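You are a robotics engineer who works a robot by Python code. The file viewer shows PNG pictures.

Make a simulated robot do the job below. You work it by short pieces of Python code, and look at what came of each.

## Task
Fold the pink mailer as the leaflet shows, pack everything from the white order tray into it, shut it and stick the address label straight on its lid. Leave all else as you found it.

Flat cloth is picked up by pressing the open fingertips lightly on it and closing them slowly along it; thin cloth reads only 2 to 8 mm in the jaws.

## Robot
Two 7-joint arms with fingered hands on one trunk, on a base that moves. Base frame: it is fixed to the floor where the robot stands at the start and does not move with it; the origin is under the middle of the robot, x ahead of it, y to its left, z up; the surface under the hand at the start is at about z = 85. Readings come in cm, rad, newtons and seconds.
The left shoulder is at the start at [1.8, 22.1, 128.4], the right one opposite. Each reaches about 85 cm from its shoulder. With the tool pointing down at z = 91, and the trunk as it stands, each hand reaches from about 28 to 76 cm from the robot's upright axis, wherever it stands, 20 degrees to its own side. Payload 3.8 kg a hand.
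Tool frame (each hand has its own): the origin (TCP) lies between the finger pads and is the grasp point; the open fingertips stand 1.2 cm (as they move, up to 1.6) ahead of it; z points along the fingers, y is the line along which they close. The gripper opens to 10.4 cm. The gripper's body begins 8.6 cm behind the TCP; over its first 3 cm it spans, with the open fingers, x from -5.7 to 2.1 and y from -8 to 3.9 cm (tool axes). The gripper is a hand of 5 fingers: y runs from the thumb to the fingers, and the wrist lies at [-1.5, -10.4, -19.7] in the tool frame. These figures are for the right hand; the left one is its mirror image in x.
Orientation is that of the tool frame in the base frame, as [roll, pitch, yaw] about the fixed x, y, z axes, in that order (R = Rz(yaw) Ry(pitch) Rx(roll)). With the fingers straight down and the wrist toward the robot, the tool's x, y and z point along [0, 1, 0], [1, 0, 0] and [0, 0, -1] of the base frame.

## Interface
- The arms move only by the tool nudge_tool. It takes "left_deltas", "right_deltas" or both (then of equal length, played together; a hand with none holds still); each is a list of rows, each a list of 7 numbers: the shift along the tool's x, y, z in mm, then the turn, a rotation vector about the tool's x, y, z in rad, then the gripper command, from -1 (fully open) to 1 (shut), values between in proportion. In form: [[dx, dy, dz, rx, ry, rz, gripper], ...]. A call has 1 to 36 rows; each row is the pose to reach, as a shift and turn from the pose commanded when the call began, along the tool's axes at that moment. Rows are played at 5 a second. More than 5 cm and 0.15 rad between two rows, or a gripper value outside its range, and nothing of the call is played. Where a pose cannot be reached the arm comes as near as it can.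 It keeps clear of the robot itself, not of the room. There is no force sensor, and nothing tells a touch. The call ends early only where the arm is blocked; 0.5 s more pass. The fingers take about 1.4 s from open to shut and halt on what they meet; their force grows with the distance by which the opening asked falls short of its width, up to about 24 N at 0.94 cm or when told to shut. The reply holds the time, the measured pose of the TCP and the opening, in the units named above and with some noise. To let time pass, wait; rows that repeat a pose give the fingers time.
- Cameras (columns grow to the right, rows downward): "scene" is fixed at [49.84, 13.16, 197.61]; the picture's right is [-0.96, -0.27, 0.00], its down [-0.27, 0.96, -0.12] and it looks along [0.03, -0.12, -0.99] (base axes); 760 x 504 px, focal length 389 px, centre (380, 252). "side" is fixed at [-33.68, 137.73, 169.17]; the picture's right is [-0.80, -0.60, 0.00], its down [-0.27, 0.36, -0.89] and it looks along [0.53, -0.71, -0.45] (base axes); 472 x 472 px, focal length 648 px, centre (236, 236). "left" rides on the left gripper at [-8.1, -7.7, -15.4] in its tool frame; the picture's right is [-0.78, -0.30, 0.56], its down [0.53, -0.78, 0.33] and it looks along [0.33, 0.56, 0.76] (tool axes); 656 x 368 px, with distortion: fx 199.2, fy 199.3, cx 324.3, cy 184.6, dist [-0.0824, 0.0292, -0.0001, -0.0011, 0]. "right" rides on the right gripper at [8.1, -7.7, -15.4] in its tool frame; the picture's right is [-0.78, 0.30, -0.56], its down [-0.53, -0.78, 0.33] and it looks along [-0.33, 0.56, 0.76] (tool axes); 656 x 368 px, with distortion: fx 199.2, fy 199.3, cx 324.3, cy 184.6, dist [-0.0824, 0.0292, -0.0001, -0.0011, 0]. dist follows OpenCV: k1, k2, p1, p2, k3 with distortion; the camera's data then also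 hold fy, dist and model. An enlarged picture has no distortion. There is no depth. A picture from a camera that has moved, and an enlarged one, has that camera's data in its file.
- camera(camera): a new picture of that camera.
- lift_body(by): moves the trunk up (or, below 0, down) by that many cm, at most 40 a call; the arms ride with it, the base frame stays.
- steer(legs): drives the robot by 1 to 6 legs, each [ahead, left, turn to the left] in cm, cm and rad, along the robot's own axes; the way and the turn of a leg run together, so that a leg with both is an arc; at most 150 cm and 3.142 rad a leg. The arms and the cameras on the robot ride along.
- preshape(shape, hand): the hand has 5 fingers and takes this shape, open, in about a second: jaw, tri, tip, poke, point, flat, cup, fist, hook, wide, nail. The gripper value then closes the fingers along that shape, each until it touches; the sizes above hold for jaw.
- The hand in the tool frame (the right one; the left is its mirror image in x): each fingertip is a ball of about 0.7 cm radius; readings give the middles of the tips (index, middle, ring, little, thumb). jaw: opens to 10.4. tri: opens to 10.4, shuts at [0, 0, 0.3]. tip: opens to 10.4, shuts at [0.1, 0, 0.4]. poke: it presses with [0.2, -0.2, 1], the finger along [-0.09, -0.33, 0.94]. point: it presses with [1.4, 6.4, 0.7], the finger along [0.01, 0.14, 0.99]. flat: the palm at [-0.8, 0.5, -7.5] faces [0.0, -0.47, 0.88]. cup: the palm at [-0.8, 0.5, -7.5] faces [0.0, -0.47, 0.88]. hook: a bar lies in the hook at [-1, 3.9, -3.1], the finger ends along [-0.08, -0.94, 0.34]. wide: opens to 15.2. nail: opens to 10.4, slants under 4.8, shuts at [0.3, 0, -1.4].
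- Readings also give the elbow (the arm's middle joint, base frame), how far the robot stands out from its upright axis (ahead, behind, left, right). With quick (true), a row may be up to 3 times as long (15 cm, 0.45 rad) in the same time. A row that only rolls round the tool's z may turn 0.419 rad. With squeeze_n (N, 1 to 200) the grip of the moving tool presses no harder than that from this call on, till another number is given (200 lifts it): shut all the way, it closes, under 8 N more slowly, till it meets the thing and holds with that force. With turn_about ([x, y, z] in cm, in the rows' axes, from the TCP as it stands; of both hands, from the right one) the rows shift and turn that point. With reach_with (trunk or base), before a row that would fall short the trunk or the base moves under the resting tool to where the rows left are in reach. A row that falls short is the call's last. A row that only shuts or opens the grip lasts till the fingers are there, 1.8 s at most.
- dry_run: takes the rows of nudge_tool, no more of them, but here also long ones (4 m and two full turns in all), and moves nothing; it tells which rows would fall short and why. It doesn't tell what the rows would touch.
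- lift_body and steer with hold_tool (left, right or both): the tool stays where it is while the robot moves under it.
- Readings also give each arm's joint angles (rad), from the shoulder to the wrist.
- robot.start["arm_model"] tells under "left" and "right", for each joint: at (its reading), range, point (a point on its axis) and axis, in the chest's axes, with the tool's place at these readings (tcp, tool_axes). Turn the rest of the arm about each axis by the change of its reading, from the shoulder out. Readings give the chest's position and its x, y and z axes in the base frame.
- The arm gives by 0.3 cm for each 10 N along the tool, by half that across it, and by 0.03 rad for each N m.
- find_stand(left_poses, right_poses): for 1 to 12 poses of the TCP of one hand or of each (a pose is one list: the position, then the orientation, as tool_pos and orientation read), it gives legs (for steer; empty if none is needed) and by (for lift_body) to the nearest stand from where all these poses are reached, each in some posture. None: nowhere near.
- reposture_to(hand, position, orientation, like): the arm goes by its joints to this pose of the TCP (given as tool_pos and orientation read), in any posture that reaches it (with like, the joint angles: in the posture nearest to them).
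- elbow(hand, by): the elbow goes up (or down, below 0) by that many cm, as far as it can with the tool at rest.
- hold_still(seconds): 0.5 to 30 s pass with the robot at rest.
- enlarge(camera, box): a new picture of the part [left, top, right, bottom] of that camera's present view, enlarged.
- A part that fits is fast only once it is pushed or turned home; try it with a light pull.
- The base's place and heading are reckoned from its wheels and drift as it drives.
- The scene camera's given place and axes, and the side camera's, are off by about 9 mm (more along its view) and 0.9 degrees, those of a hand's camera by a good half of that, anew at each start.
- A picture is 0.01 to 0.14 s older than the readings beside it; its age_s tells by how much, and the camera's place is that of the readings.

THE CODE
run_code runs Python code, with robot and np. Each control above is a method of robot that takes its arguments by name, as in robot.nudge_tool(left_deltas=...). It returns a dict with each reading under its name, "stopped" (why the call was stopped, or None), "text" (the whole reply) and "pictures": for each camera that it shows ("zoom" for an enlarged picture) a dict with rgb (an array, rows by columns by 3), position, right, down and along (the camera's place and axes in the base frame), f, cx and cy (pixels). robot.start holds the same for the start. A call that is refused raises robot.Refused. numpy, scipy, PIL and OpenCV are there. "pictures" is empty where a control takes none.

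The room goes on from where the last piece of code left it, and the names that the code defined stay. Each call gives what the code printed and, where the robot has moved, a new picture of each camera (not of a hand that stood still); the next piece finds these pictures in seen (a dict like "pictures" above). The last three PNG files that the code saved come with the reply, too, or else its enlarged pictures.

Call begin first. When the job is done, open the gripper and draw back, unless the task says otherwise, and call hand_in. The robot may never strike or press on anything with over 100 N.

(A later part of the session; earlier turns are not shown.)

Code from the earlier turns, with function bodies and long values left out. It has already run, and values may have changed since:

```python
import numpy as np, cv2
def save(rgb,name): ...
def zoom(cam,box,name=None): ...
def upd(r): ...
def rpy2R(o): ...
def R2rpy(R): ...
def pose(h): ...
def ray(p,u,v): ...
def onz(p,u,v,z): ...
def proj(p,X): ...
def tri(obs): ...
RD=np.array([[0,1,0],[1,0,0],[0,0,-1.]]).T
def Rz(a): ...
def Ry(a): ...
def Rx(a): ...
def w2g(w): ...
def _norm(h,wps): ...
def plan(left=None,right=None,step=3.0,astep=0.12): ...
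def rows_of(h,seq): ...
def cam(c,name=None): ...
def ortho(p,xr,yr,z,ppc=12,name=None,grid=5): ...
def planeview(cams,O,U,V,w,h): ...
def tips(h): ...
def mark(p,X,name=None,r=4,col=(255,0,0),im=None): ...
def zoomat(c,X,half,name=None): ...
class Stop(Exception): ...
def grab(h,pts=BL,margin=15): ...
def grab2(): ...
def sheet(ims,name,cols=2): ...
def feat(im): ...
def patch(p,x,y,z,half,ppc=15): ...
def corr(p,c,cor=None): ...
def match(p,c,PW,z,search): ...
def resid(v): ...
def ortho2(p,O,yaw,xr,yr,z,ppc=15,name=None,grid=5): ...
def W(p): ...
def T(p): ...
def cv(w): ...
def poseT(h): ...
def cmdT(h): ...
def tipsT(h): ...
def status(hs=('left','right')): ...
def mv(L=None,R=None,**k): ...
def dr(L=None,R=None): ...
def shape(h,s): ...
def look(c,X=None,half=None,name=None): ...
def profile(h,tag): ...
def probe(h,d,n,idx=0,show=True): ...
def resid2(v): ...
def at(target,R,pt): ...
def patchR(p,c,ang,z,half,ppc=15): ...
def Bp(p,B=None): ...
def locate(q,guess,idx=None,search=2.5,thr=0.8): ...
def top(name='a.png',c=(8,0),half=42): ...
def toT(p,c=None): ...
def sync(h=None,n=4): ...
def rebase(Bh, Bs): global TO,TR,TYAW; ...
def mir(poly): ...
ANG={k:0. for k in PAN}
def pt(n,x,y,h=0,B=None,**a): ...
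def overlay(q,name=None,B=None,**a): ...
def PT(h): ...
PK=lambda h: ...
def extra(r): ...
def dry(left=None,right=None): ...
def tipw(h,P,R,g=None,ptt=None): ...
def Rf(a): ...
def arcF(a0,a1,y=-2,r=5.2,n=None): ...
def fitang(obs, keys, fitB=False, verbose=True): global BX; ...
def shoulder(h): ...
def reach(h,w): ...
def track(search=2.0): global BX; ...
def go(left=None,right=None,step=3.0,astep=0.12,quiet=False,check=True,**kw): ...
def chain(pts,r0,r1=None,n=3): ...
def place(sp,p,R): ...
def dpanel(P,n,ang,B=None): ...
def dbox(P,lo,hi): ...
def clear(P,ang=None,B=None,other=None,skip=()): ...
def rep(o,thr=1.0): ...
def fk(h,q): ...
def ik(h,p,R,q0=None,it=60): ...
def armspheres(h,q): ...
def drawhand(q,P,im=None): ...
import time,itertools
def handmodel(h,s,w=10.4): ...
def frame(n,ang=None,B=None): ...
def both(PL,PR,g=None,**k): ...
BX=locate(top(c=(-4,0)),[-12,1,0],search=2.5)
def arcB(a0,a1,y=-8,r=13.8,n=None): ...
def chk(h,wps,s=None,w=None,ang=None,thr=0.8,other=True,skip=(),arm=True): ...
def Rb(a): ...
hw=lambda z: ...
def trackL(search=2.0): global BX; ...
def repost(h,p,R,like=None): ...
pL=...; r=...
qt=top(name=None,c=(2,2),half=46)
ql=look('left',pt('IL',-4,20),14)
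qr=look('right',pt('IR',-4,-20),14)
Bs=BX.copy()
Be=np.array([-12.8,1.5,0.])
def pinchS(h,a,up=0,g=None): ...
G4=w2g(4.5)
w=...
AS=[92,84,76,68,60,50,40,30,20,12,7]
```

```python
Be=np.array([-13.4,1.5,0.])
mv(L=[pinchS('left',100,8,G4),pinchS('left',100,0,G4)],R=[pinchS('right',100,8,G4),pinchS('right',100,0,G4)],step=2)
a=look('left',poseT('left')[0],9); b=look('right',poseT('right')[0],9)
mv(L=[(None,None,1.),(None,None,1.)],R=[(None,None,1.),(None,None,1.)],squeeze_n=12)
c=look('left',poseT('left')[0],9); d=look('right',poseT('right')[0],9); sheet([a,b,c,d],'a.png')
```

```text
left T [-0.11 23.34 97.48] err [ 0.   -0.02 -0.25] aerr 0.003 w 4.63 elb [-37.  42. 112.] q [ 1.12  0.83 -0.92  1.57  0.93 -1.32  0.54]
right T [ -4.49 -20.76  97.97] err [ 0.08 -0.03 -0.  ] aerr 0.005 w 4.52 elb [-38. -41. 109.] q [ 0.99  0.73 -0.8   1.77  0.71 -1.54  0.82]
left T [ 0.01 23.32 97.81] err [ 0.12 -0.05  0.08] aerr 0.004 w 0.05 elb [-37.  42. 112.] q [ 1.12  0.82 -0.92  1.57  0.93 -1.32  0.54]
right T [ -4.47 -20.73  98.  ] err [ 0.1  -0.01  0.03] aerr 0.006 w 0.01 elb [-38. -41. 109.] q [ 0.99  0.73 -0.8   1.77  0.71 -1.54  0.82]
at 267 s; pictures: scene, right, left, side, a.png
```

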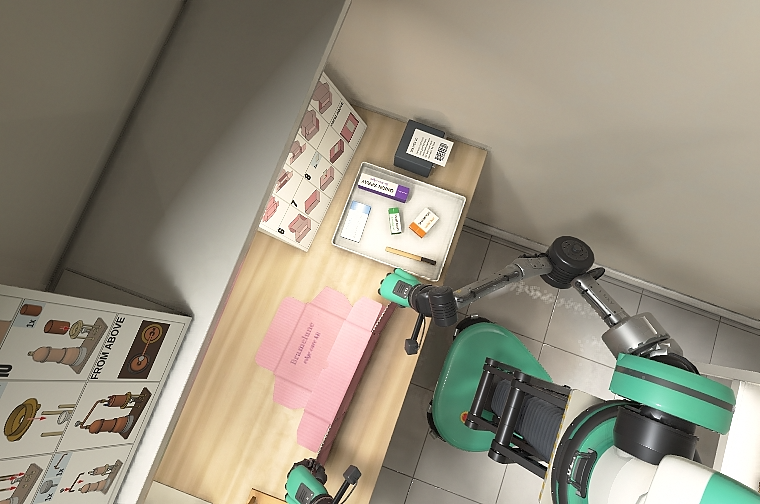

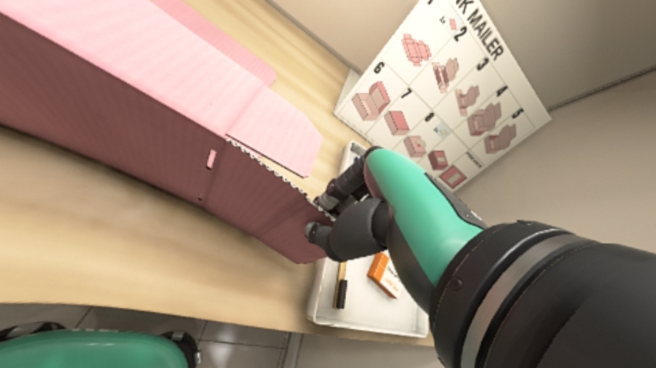

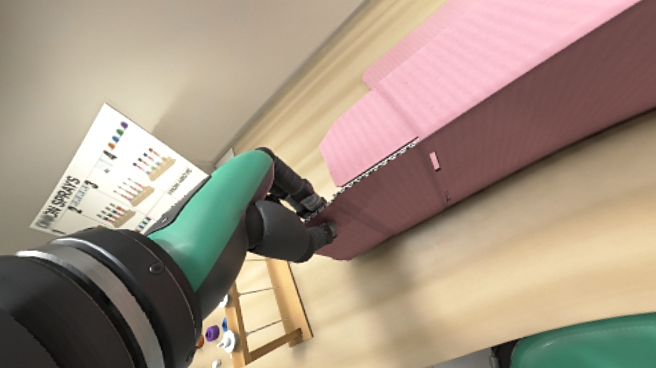

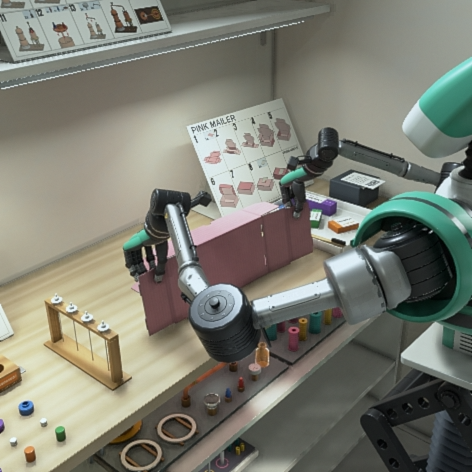

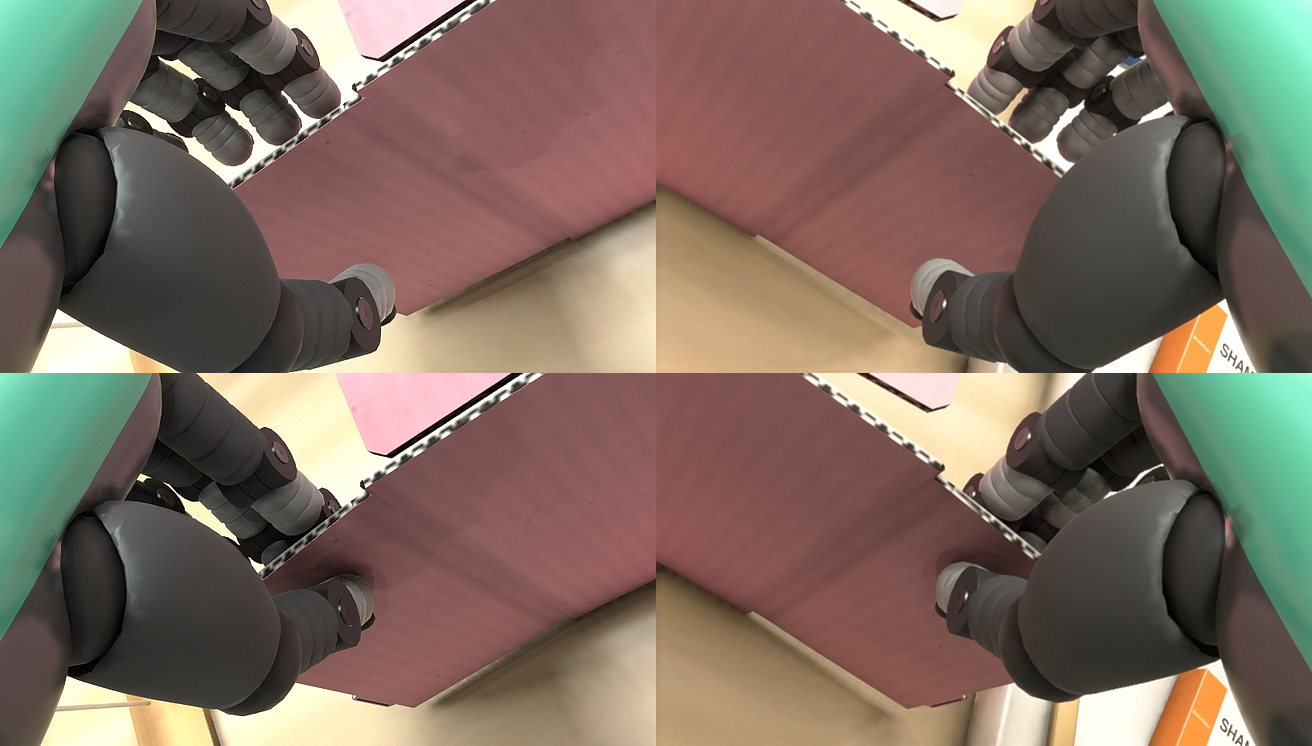

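```python
A1=[95,90,84,78,72,66,60,55,50]
mv(L=[pinchS('left',a) for a in A1],R=[pinchS('right',a) for a in A1],step=1.2,astep=0.08)
t=50/70; Bm=Bs*(1-t)+Be*t
overlay(top(name=None,c=(2,2),half=46),'a.png',B=Bm,base=50,B_=0); overlay(look('side',[0,0,95],32),'b.png',B=Bm,base=50)
```

```text
left T [-12.84  23.93  94.77] err [ 0.12  0.11 -0.16] aerr 0.003 w 0.0 elb [-53.  50. 114.] q [ 0.33  1.39 -0.89  2.35 -0.55 -0.94  1.79]
right T [-14.63 -20.46  94.73] err [-0.21  0.07  0.29] aerr 0.004 w 0.01 elb [-53. -48. 108.] q [ 0.33  1.17 -0.92  2.39 -0.54 -1.12  1.58]
at 272 s; pictures: scene, right, left, side, a.png, b.png
```

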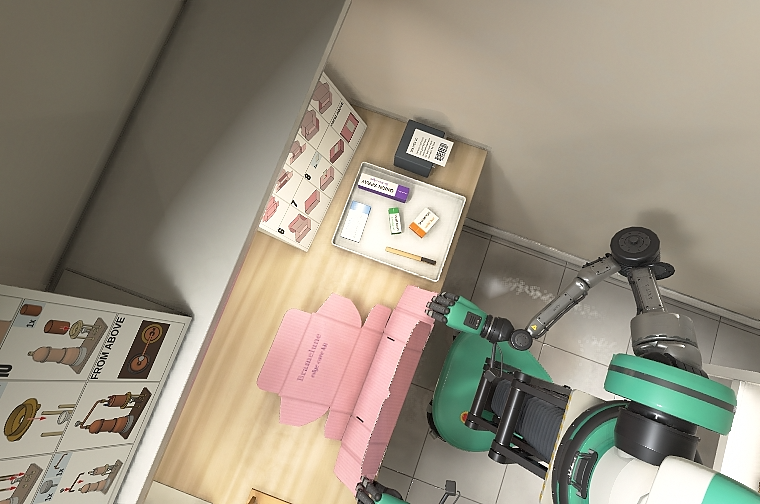

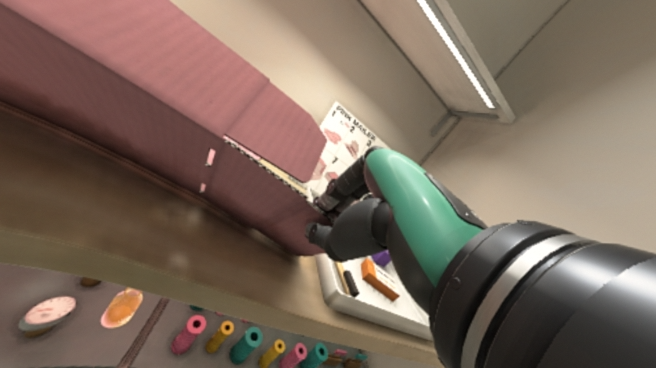

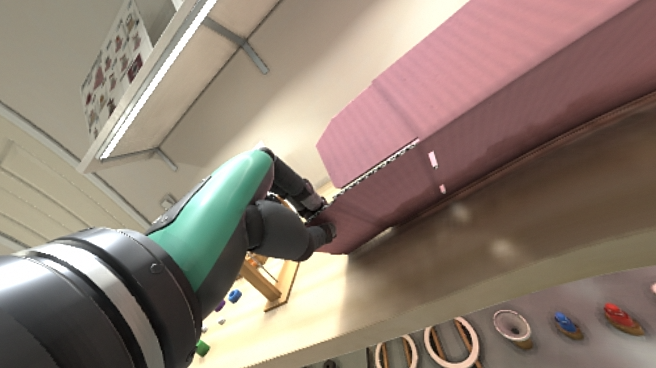

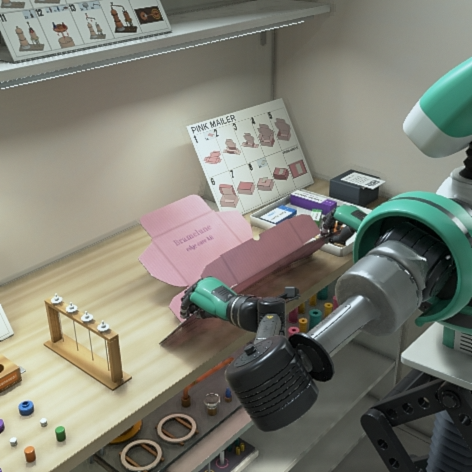

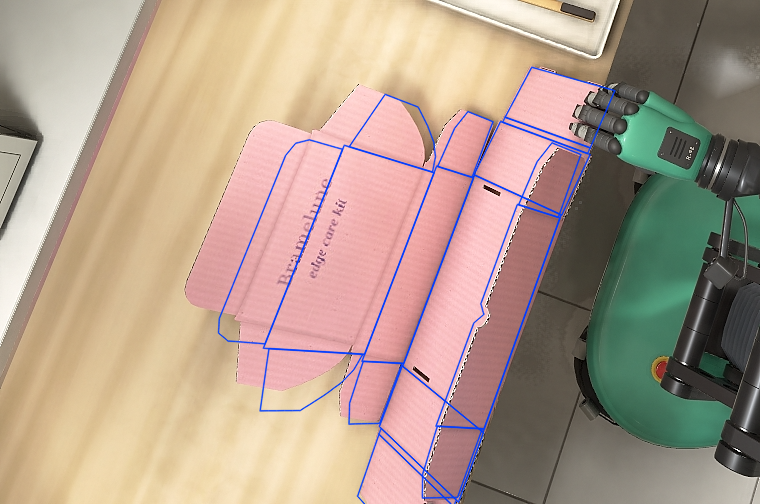

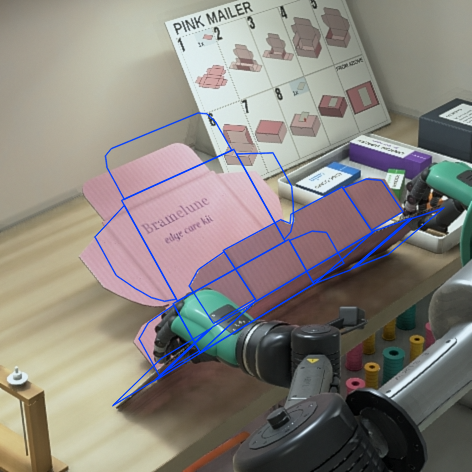

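```python
A1=[44,38,32,26,20,15,11,8]
mv(L=[pinchS('left',a) for a in A1],R=[pinchS('right',a) for a in A1],step=1.2,astep=0.08)
overlay(look('side',[-8,0,95],32),'b.png',B=Be,base=8)
pl,_=cmdT('left'); pr_,_=cmdT('right')
mv(L=[(pl+[-0.6,0,0],None,0.75),(pl+[-0.9,0,0],None,0.5),(pl+[-1.1,0,0],None,0.3),(None,None,0.3)],R=[(pr_+[-0.6,0,0],None,0.75),(pr_+[-0.9,0,0],None,0.5),(pr_+[-1.1,0,0],None,0.3),(None,None,0.3)])
mv(L=[(pl+[-6,0,0],None)],R=[(pr_+[-6,0,0],None)],step=1.5)
ANG.update(base=0,B=92,SR=0)
BX=locate(top(name=None,c=(-8,0),half=40),Be,idx=[0,1,2,3,15,16,17,18],search=2.5)
overlay(top(name=None,c=(-8,0),half=40),'a.png'); overlay(look('side',[-8,0,98],32),'c.png')
```

```text
left T [-18.25  23.63  86.72] err [ 0.12 -0.07 -0.18] aerr 0.008 w 0.0 elb [-54.  46. 105.] q [ 0.14  1.06 -1.16  1.89 -1.62 -1.38  2.33]
right T [-18.36 -20.76  86.59] err [ 0.07 -0.07  0.04] aerr 0.003 w 0.01 elb [-55. -44. 102.] q [ 0.14  0.95 -1.14  1.88 -1.65 -1.32  2.25]
left T [-19.3   23.7   86.89] err [ 0.17 -0.   -0.01] aerr 0.007 w 3.59 elb [-55.  46. 105.] q [ 0.11  1.08 -1.16  1.91 -1.64 -1.4   2.33]
right T [-19.43 -20.81  86.55] err [ 0.1  -0.12  0.  ] aerr 0.003 w 3.74 elb [-56. -45. 102.] q [ 0.12  0.96 -1.15  1.89 -1.66 -1.34  2.25]
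left T [-24.28  23.56  86.83] err [ 0.09 -0.14 -0.07] aerr 0.007 w 3.59 elb [-56.  47. 106.] q [ 0.02  1.12 -1.2   1.97 -1.7  -1.5   2.31]
right T [-24.45 -20.69  86.45] err [-0.03  0.   -0.1 ] aerr 0.004 w 3.74 elb [-58. -45. 103.] q [ 0.02  1.01 -1.19  1.96 -1.73 -1.44  2.24]
located [-14.81   1.43   0.43] n 6 med 0.004
at 278 s; pictures: scene, right, left, side, b.png, a.png, c.png
```

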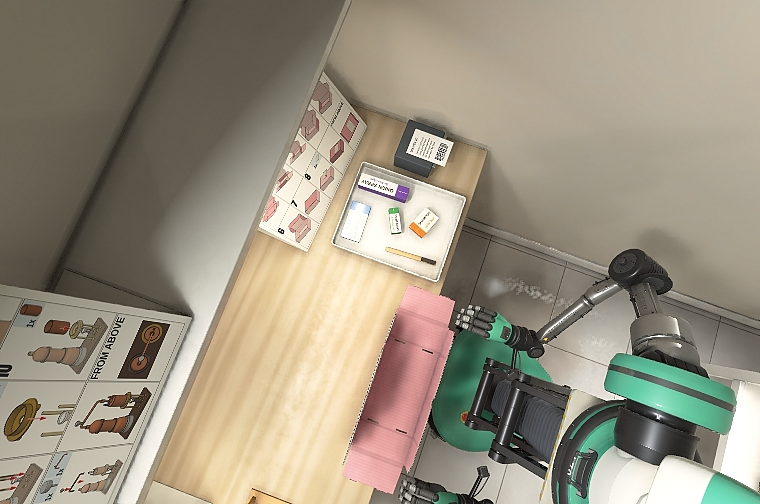

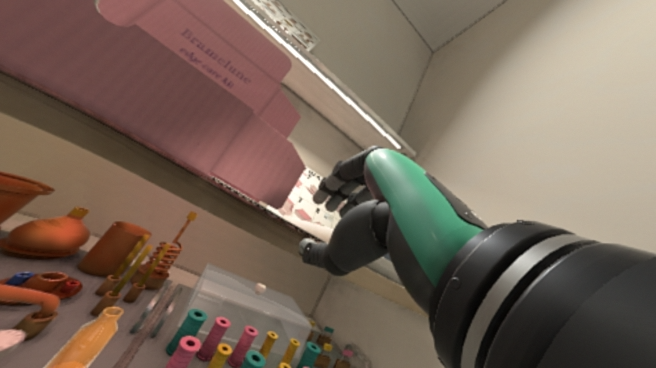

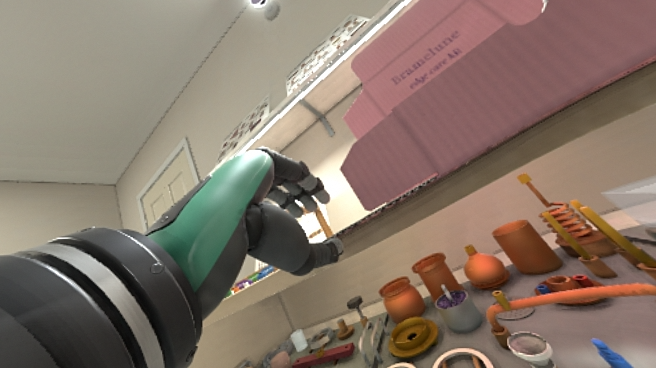

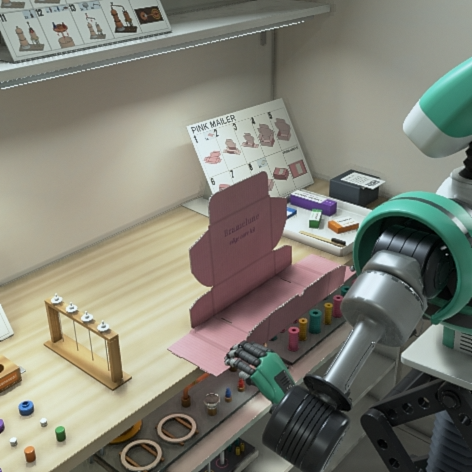

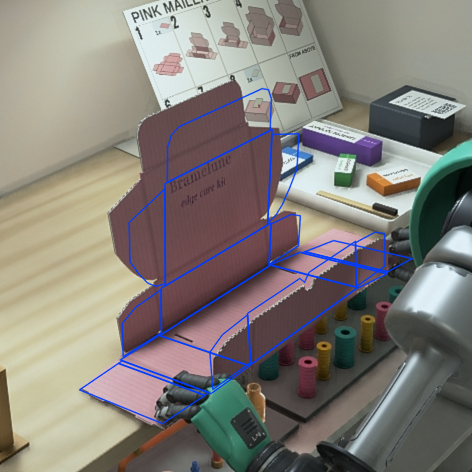

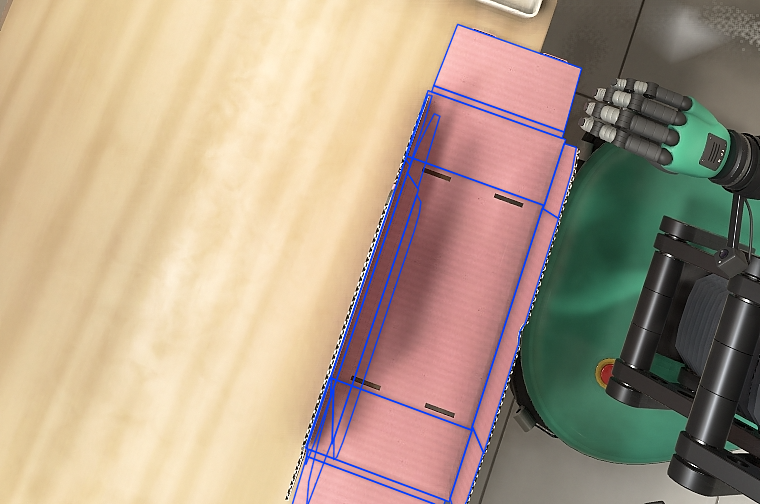

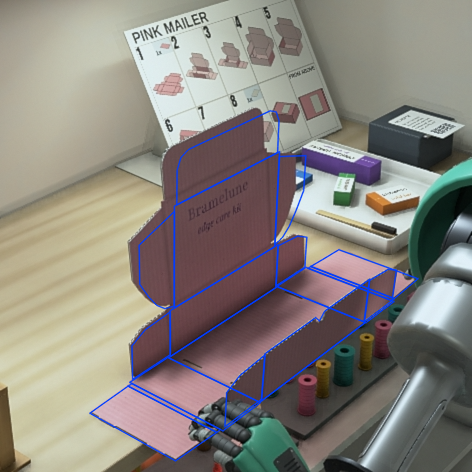

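```python
Rp=Ry(-66)@RD
mv(L=[([-25,23.5,88],Rp,1.),([-25,17.5,88],Rp,1.)],R=[([-25,-20.7,88],Rp,1.),([-25,-14.5,88],Rp,1.)],quiet=True)
mv(L=([-21.3,17.5,88],Rp),R=([-21.3,-14.5,88],Rp),step=0.6)
mv(L=([-24.5,17.5,88],Rp),R=([-24.5,-14.5,88],Rp),quiet=True)
BASEF=[0,1,2,3,15,16,17,18]
def trackB(search=2.0,guess=None):
    global BX
    BX=locate(top(name=None,c=(BX[0],BX[1]),half=46),BX if guess is None else guess,idx=BASEF,search=search,thr=0.7)
trackB(guess=[-12.3,1.5,0])
ANG.update(B=88,F=85)
qt=top(name=None,c=(-10,1),half=32); overlay(qt,'a.png'); qs=look('side',[-10,2,99],24); overlay(qs,'b.png')
```

```text
left T [-21.31  17.44  87.85] err [-0.01 -0.06 -0.15] aerr 0.005 w 0.0 elb [-55.  45. 103.] q [ 0.08  0.99 -1.16  2.06 -1.57 -1.34  2.09]
right T [-21.25 -14.54  88.17] err [ 0.05 -0.04  0.17] aerr 0.004 w 0.02 elb [-56. -43. 100.] q [ 0.1   0.89 -1.18  2.04 -1.58 -1.29  2.01]
located [-11.99   1.52   0.19] n 6 med 0.006
at 283 s; pictures: scene, right, left, side, a.png, b.png
```

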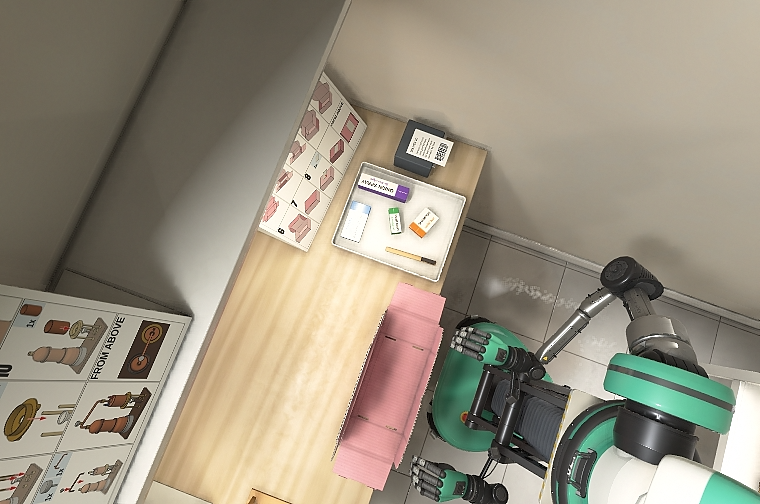

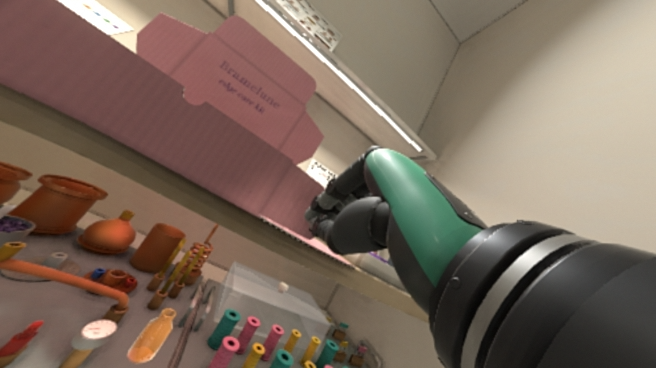

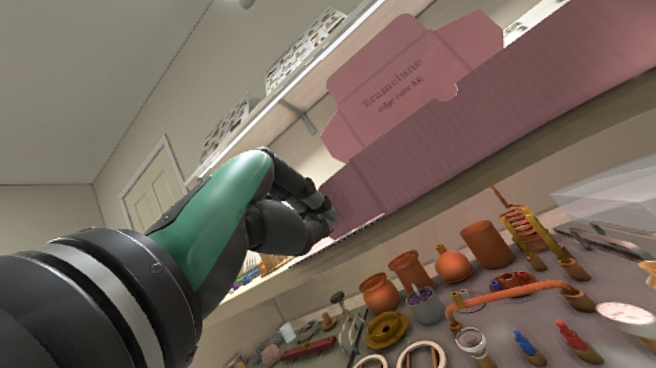

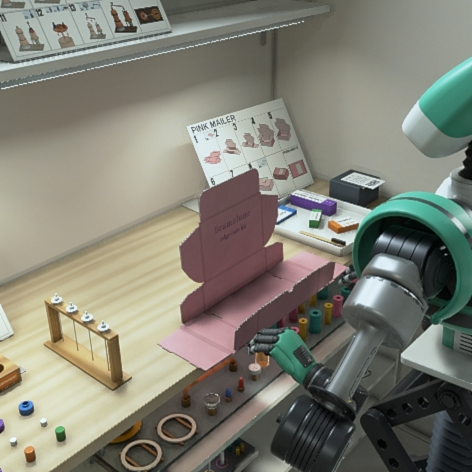

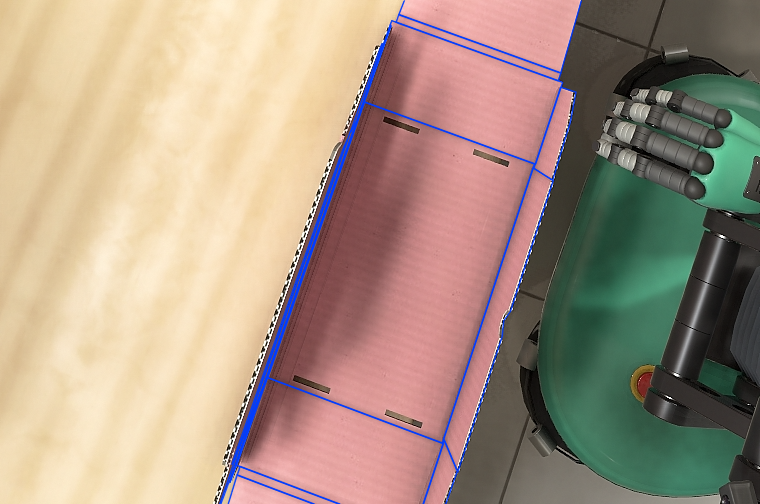

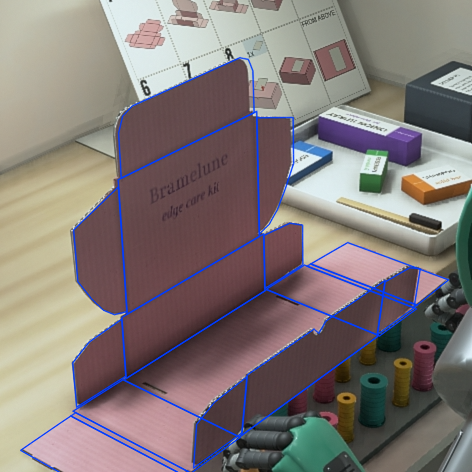

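```python
ANG.update(B=86.5,F=85.5)
def Rh(h,yaw_,ph=0,roll=0):
    sg=1 if h=='right' else -1
    return Rz(BX[2])@Rz(sg*yaw_)@Ry(-ph)@Rx(-sg*roll)@RD   # yaw>0: fingers point inward; ph>0: tool leans to point ahead; roll>0: wrist leans to own side
def mind(o,skip=()): return min(d.min() for n,d in o.items() if n not in skip)
sp=handmodel('right','jaw',8.0); res=[]
for yaw_,x,y in itertools.product((45,60,75,90),(-4,-3,-2,-1,0,1),(-6,-5,-4)):
    R=Rh('right',yaw_); p=Bp([x,y,86.3]); P=place(sp,p,R); o=clear(P)
    res.append((round(mind(o,('base','table')),2),yaw_,x,y,reach('right',(p,R))[0]))
res.sort(reverse=True); print(res[:8])
def earpt(n,a,hgt=5.5,r=5.6):
    sx=-1 if n[0]=='F' else 1; sy=1 if n[1]=='L' else -1
    return pt(n,sx*(7.7+hgt),sy*(11.6+r),-0.85,**{n:a})
def earsearch(h,n,O,alphas=(-8,0,30,60,90,115,138),shapes=('poke','point')):
    res=[]
    for s in shapes:
        sp=handmodel(h,s); tp=PK(h) if s=='poke' else PT(h)
        for yaw_,ph,roll in itertools.product((0,20,40,60,75,90),(-10,0,10,20),(-20,0,20)):
            R=Rh(h,yaw_,ph,roll); c=9; ce=9; rc=[]
            for a in alphas:
                p=at(earpt(n,a),R,tp); P=place(sp,p,R); o=clear(P,{n:max(a,0)},other=O); c=min(c,mind(o,(n,))); ce=min(ce,o[n].min()); rc.append(reach(h,(p,R))[0])
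                if c<0: break
            if c>=0 and min(rc)>31 and max(rc)<61: res.append((round(min(c,1.5)+2*min(ce,0),2),round(c,2),round(ce,2),s,yaw_,ph,roll,min(rc),max(rc)))
    res.sort(reverse=True); 
    for r in res[:6]: print(n,r)
HO=(Bp([-2,-5,86.3]),Rh('right',75)); O=place(sp,*HO)
earsearch('left','FL',O); earsearch('left','BL',O)
```

```text
[(np.float64(2.58), 75, -1, -4, np.float64(46.6)), (np.float64(2.58), 75, -2, -4, np.float64(45.7)), (np.float64(2.58), 75, -3, -4, np.float64(44.8)), (np.float64(2.42), 90, 0, -4, np.float64(50.1)), (np.float64(2.42), 90, -1, -4, np.float64(49.2)), (np.float64(2.42), 90, -2, -4, np.float64(48.2)), (np.float64(2.42), 90, -3, -4, np.float64(47.3)), (np.float64(2.42), 60, -2, -4, np.float64(43.4))]
FL (np.float64(1.49), np.float64(1.94), np.float64(-0.01), 'point', 75, 20, 0, np.float64(41.0), np.float64(44.9))
FL (np.float64(1.47), np.float64(2.25), np.float64(-0.02), 'point', 90, 20, 20, np.float64(40.4), np.float64(44.2))
FL (np.float64(1.46), np.float64(2.54), np.float64(-0.02), 'point', 90, -10, 20, np.float64(33.4), np.float64(39.1))
FL (np.float64(1.46), np.float64(2.31), np.float64(-0.02), 'point', 90, 0, 20, np.float64(35.3), np.float64(40.4))
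FL (np.float64(1.46), np.float64(2.25), np.float64(-0.02), 'point', 90, 10, 20, np.float64(37.7), np.float64(42.1))
FL (np.float64(1.42), np.float64(2.03), np.float64(-0.04), 'point', 75, 10, 0, np.float64(39.0), np.float64(43.5))
BL (np.float64(1.05), np.float64(1.44), np.float64(-0.19), 'point', 40, 0, -20, np.float64(42.8), np.float64(51.1))
BL (np.float64(1.02), np.float64(2.77), np.float64(-0.24), 'point', 20, -10, -20, np.float64(39.0), np.float64(46.9))
BL (np.float64(0.92), np.float64(1.16), np.float64(-0.12), 'poke', 0, 10, -20, np.float64(36.3), np.float64(43.5))
BL (np.float64(0.89), np.float64(0.92), np.float64(-0.02), 'poke', 0, 20, -20, np.float64(35.1), np.float64(42.0))
BL (np.float64(0.82), np.float64(3.27), np.float64(-0.34), 'point', 20, 0, -20, np.float64(37.0), np.float64(44.9))
BL (np.float64(0.82), np.float64(2.06), np.float64(-0.34), 'point', 40, 0, 0, np.float64(37.6), np.float64(45.5))
at 283 s; pictures: none, as the robot has not moved
```

```python
def mvc(h,wps,s=None,w=None,ang=None,minc=0.0,skip=(),thr=0.8,**k):
    wc=chk(h,wps,s,w,ang,skip=skip,thr=thr)
    if wc and min(v_[0] for v_ in wc.values())<minc: raise Stop('clearance')
    mv(**{('L' if h=='left' else 'R'):wps},**k)
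pR=[([-25,-26,90],Rh('right',20,60)),([-20,-28,99],Rh('right',50,40)),([-14,-20,104],Rh('right',65,10)),(Bp([-1,-4,101]),Rh('right',75))]
pL=[([-25,29,90],Rh('left',20,60)),([-22,29,99],Rh('left',55,40)),([-18,27,102],Rh('left',70,20))]
chk('right',pR); chk('left',pL); dr(R=pR); dr(L=pL)
```

```text
right 28 steps; reach 33.5 44.1 {}
left 19 steps; reach 34.5 40.4 {}
10 rows: ['right hand would fall short: row 4, 5, 6, 7, 8, 9, 10 (row 4: joint 7 at its end (1 is at the shoulder); short by 1.3 cm and 0.07 rad; another posture of the arm reaches the last pose; with reach_with the robot looks for a place from which the rows are in reach)']
7 rows: ['left hand would fall short: row 4, 5, 6, 7 (row 4: joint 7 at its end (1 is at the shoulder); short by 1.6 cm and 0.122 rad; another posture of the arm reaches the last pose; with reach_with the robot looks for a place from which the rows are in reach)']
at 283 s; pictures: scene, side
```

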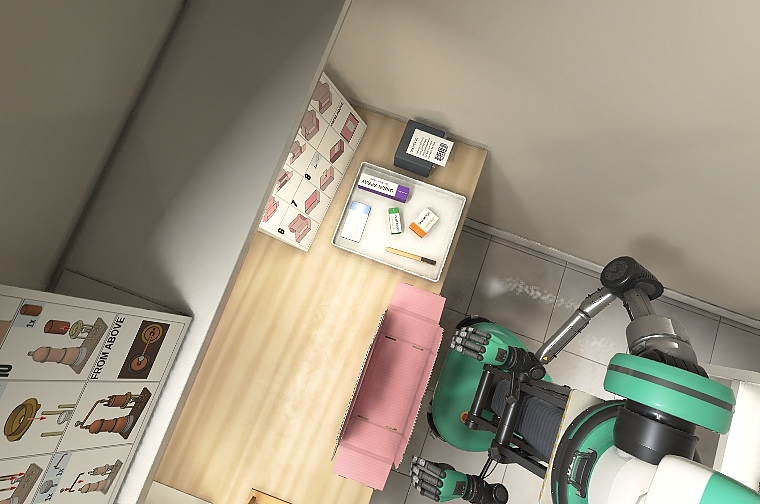

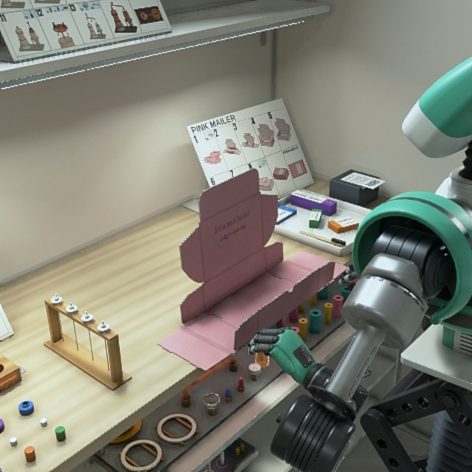

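```python
pR=[([-24,-25,90],Rh('right',0,62)),([-14,-25,97],Rh('right',0,40)),([-8,-25,102],Rh('right',0,5)),([-13,-20,104],Rh('right',45,0)),(Bp([-1,-4,101]),Rh('right',75))]
pL=[([-24,28,90],Rh('left',0,62)),([-14,28,97],Rh('left',0,40)),([-8,28,102],Rh('left',0,5)),([-16,28,104],Rh('left',50,5)),([-20,28,101],Rh('left',70,15))]
chk('right',pR); chk('left',pL); r1=dr(R=pR); r2=dr(L=pL)
if 'every' in r1['text'] and 'every' in r2['text']:
    mv(L=pL,R=pR); shape('left','point'); trackB()
```

```text
right 37 steps; reach 27.7 44.1 {}
left 33 steps; reach 27.8 39.0 {}
13 rows: ['every row is in reach']
12 rows: ['every row is in reach']
left T [-20.05  28.   100.79] err [-0.05 -0.   -0.21] aerr 0.004 w 0.0 elb [-55.  51. 123.] q [ 0.61  1.7  -0.71  1.99  2.48 -0.89 -1.27]
right T [-12.83  -2.58 100.93] err [ 0.15 -0.1  -0.07] aerr 0.004 w 0.02 elb [-34. -36. 110.] q [ 1.12  0.57 -0.93  1.76  1.39 -1.35 -0.35]
located [-11.95   1.52   0.16] n 6 med 0.0
at 291 s; pictures: scene, right, left, side, 565_zoom.png
```

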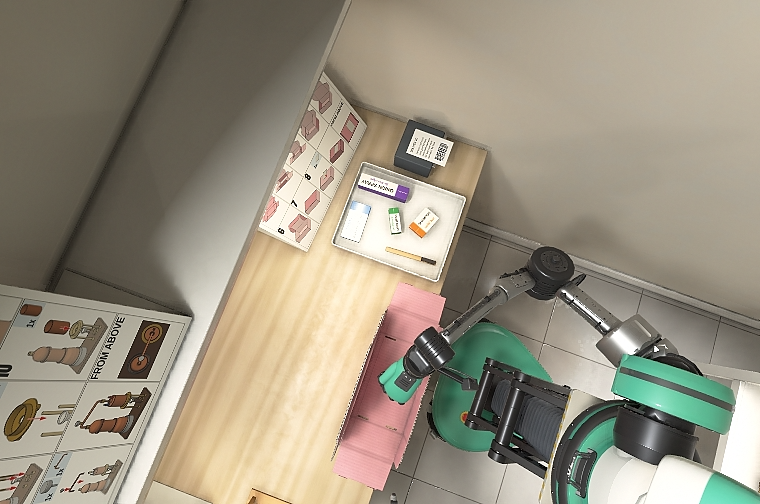

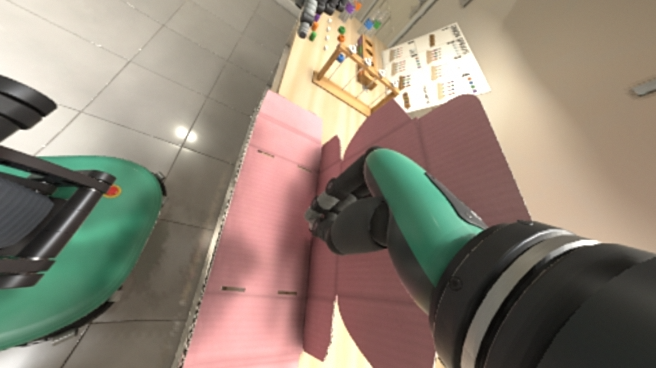

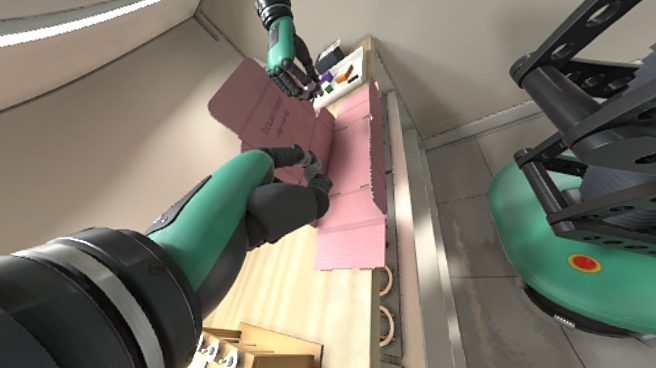

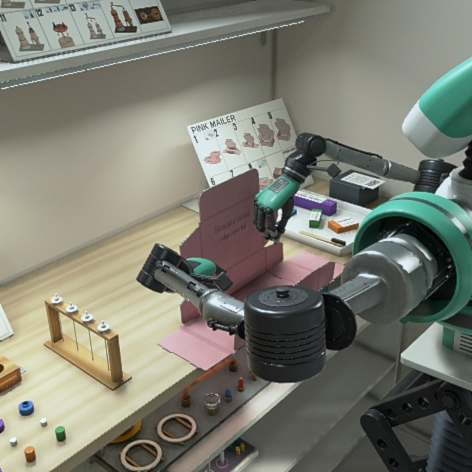

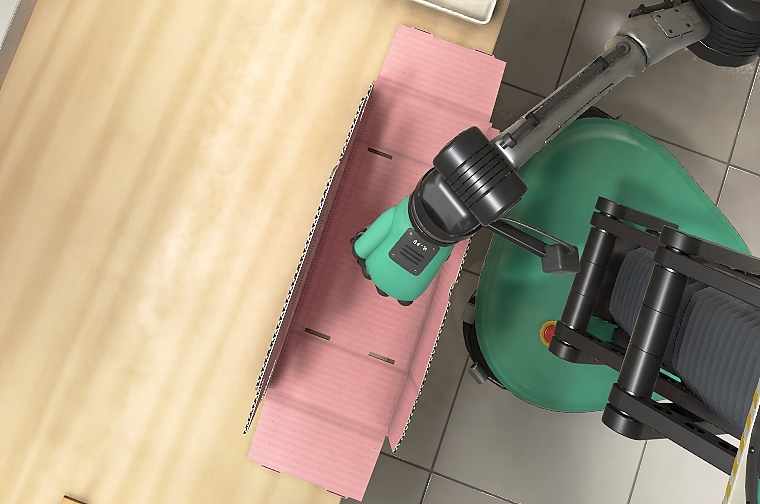

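```python
r=upd(robot.elbow(hand='left',by=-14)); print(extra(r)); sync(); status()
G8=w2g(8)
def holdin(h,x,y,yaw_=75,press=0.55):
    R=Rh(h,yaw_); key='L' if h=='left' else 'R'
    mvc(h,[(Bp([x,y,98]),R,G8),(Bp([x,y,87]),R,G8)],s='jaw',w=8,step=2.5,quiet=True)
    mv(**{key:(Bp([x,y,86.3-press]),R)},step=0.7); print(tipsT(h)[:,2])
holdin('right',-1,-4)
RE=Rh('left',75,20,0)
def earw(h,n,a,R,dz=0,**k): return tipw(h,earpt(n,a,**k)+[0,0,dz],R)
w=[earw('left','FL',-12,RE,8),earw('left','FL',-12,RE)]
mvc('left',w); 
dr(L=[earw('left','FL',a,RE) for a in range(0,139,12)])
```

```text
['left hand out of reach, approached as far as the arm can: row 1']
left T [-20.    28.   100.81] err [ 0.  0. -0.] aerr 0.000 w 9.59 elb [-56.  51. 118.] q [ 2.46  1.7  -2.43  1.99  2.24 -1.03 -1.1 ]
right T [-12.82  -2.59 100.94] err [ 0.01  0.01 -0.  ] aerr 0.001 w 0.02 elb [-34. -37. 109.] q [ 1.13  0.58 -0.93  1.76  1.4  -1.34 -0.34]
right 8 steps; reach 44.3 46.4 {'base': (0.63, -4, 7)}
right T [-13.02  -2.18  86.36] err [-0.08  0.3   0.61] aerr 0.014 w 8.1 elb [-37. -36. 104.] q [ 0.89  0.57 -1.02  1.65  1.26 -1.09 -0.52]
[86.04 86.07 86.47 87.94 86.02]
left 8 steps; reach 37.9 40.8 {}
left T [-22.4   24.74  88.14] err [-0.02  0.17  0.02] aerr 0.006 w 9.59 elb [-52.  51. 120.] q [ 2.12  1.51 -2.57  1.93  2.65 -0.72 -1.71]
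12 rows: ['every row is in reach']
at 300 s; pictures: scene, right, left, side
```

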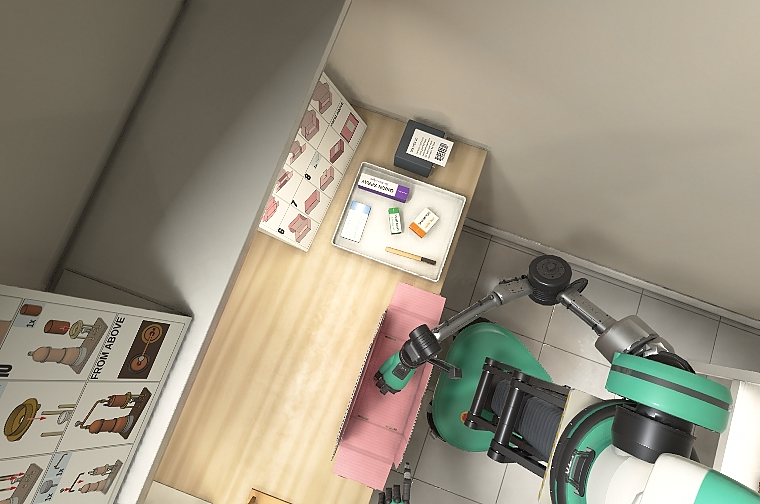

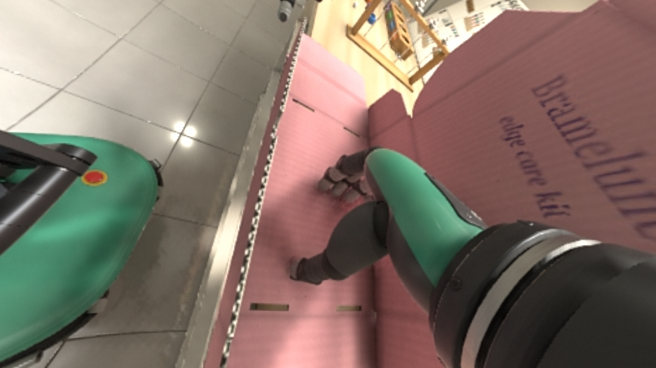

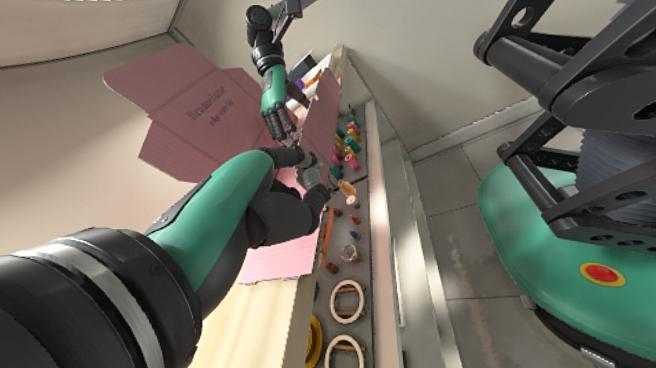

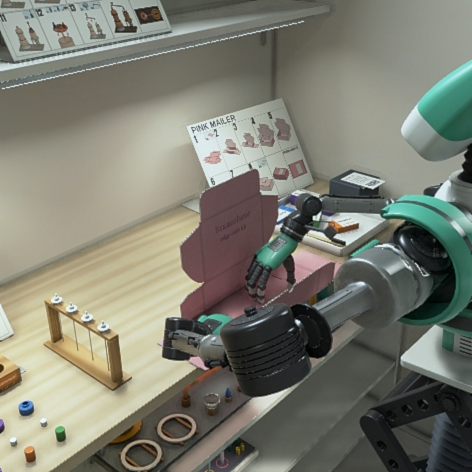

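```python
mv(L=[earw('left','FL',a,RE) for a in range(0,91,10)],step=1.2); trackB(); ANG['FL']=90
a=overlay(top(name=None,c=(-12,6),half=24)); b=overlay(look('right',pt('FL',-11,15),12))
mv(L=[earw('left','FL',a,RE) for a in range(99,137,9)],step=1.0); trackB(); ANG['FL']=135
c=overlay(top(name=None,c=(-12,6),half=24)); d=overlay(look('right',pt('FL',-11,15),12)); sheet([a,b,c,d],'a.png')
```

```text
left T [-14.96  20.17  88.78] err [-0.16  0.03  0.06] aerr 0.008 w 0.0 elb [-44.  48. 120.] q [ 1.74  1.23 -2.15  1.74  2.77 -0.66 -1.68]
located [-11.79   1.43  -0.48] n 6 med 0.006
left T [-15.58  15.96  88.74] err [-0.    0.08  0.1 ] aerr 0.004 w 9.6 elb [-43.  48. 119.] q [ 1.59  1.21 -1.99  1.82  2.62 -0.57 -1.53]
located [-11.8    1.42  -0.48] n 5 med 0.034
at 305 s; pictures: scene, left, side, a.png
```

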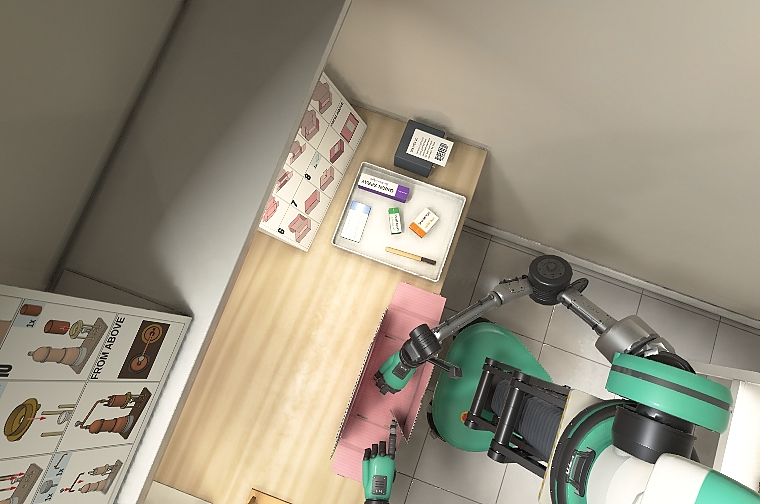

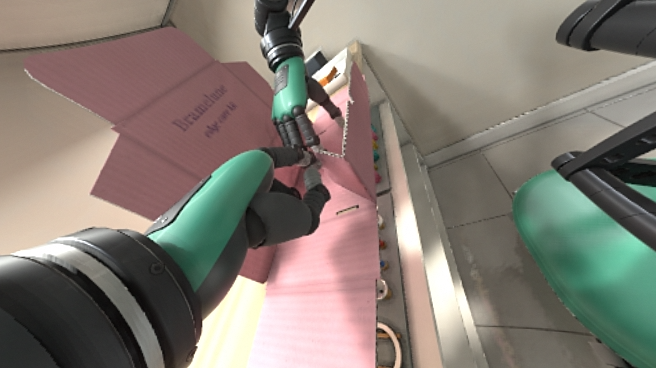

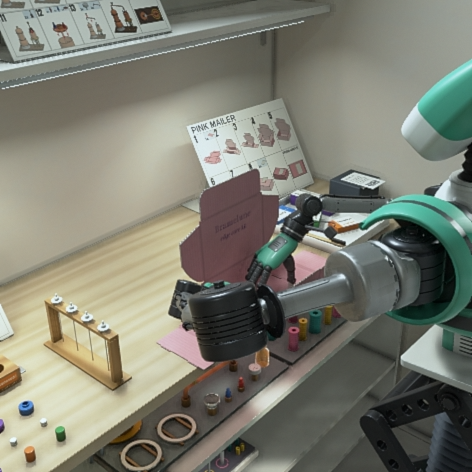

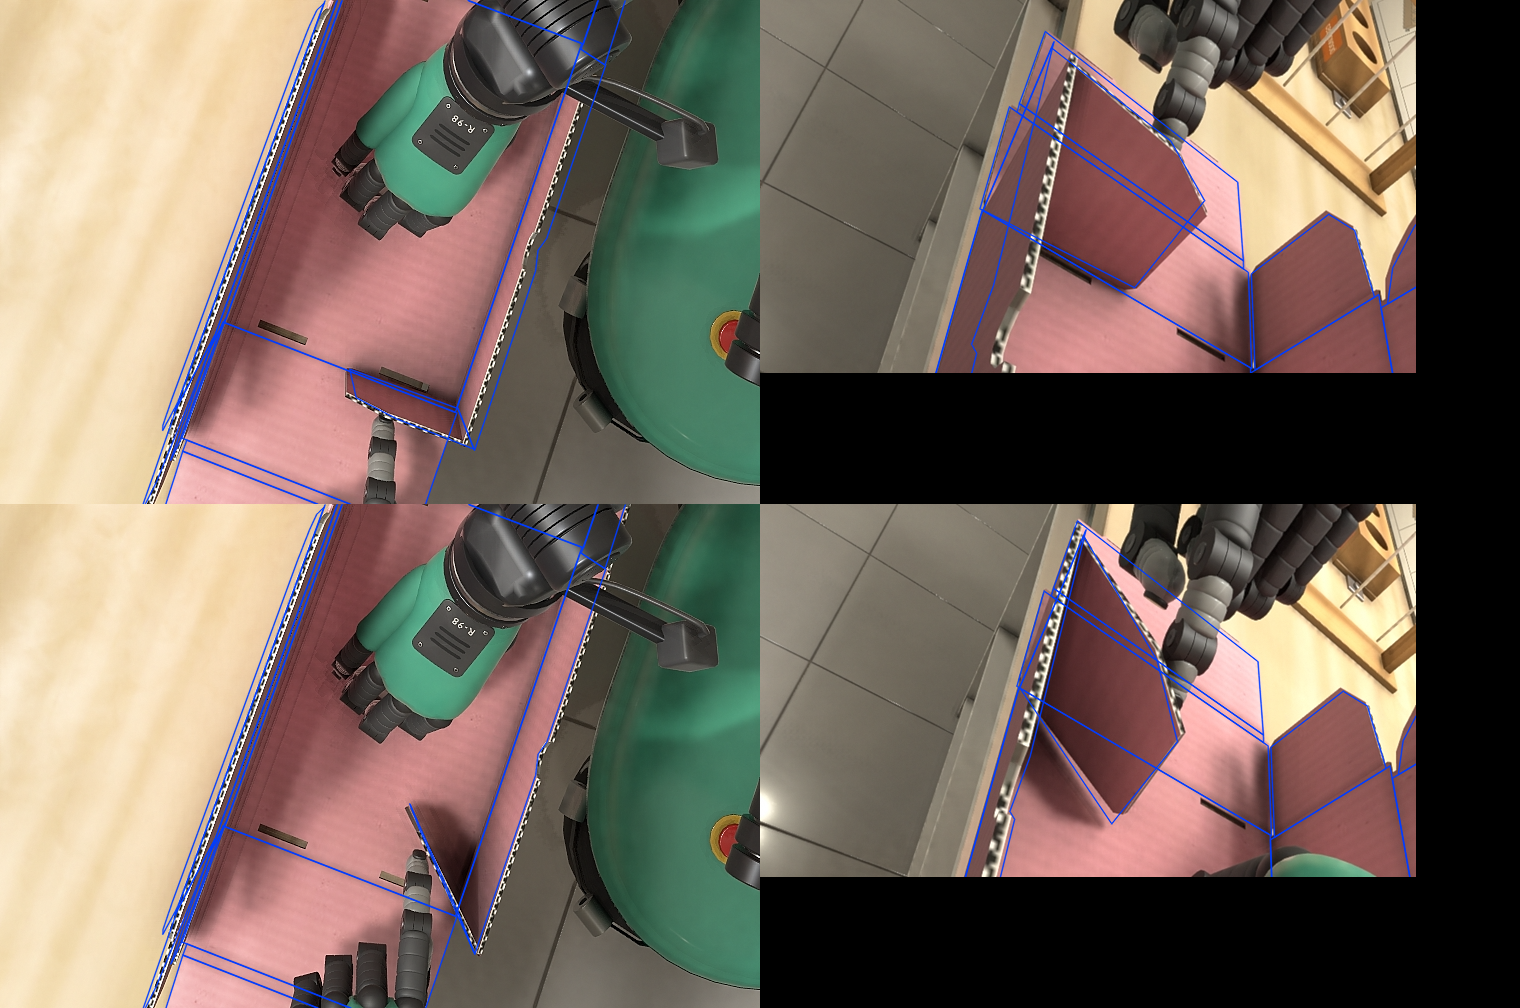

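```python
mv(L=[earw('left','FL',a,RE) for a in range(125,64,-10)],step=1.5); upd(robot.hold_still(seconds=0.5)); trackB(); ANG['FL']=90
a=overlay(top(name=None,c=(-12,6),half=24)); b=overlay(look('right',pt('FL',-11,15),12)); sheet([a,b],'a.png')
RE2=Rh('left',40,0,-20)
w=[earw('left','FL',65,RE,5),tipw('left',Bp([-1,21,98]),Rh('left',55,10,-10)),tipw('left',Bp([5,22.5,94]),RE2),tipw('left',Bp([9.6,21.5,91]),RE2),earw('left','BL',-8,RE2)]
chk('left',w); dr(L=w+[earw('left','BL',a,RE2) for a in range(0,139,12)])
```

```text
left T [-15.34  22.29  88.86] err [ 0.03 -0.07  0.21] aerr 0.006 w 0.0 elb [-46.  49. 118.] q [ 1.48  1.3  -1.85  1.72  2.63 -0.74 -1.62]
located [-11.78   1.43  -0.45] n 6 med 0.015
left 17 steps; reach 43.3 52.9 {'rack': (-1.0, -51, 13), 'BL': (0.58, -40, 16)}
19 rows: ['every row is in reach']
at 307 s; pictures: scene, left, side, a.png
```

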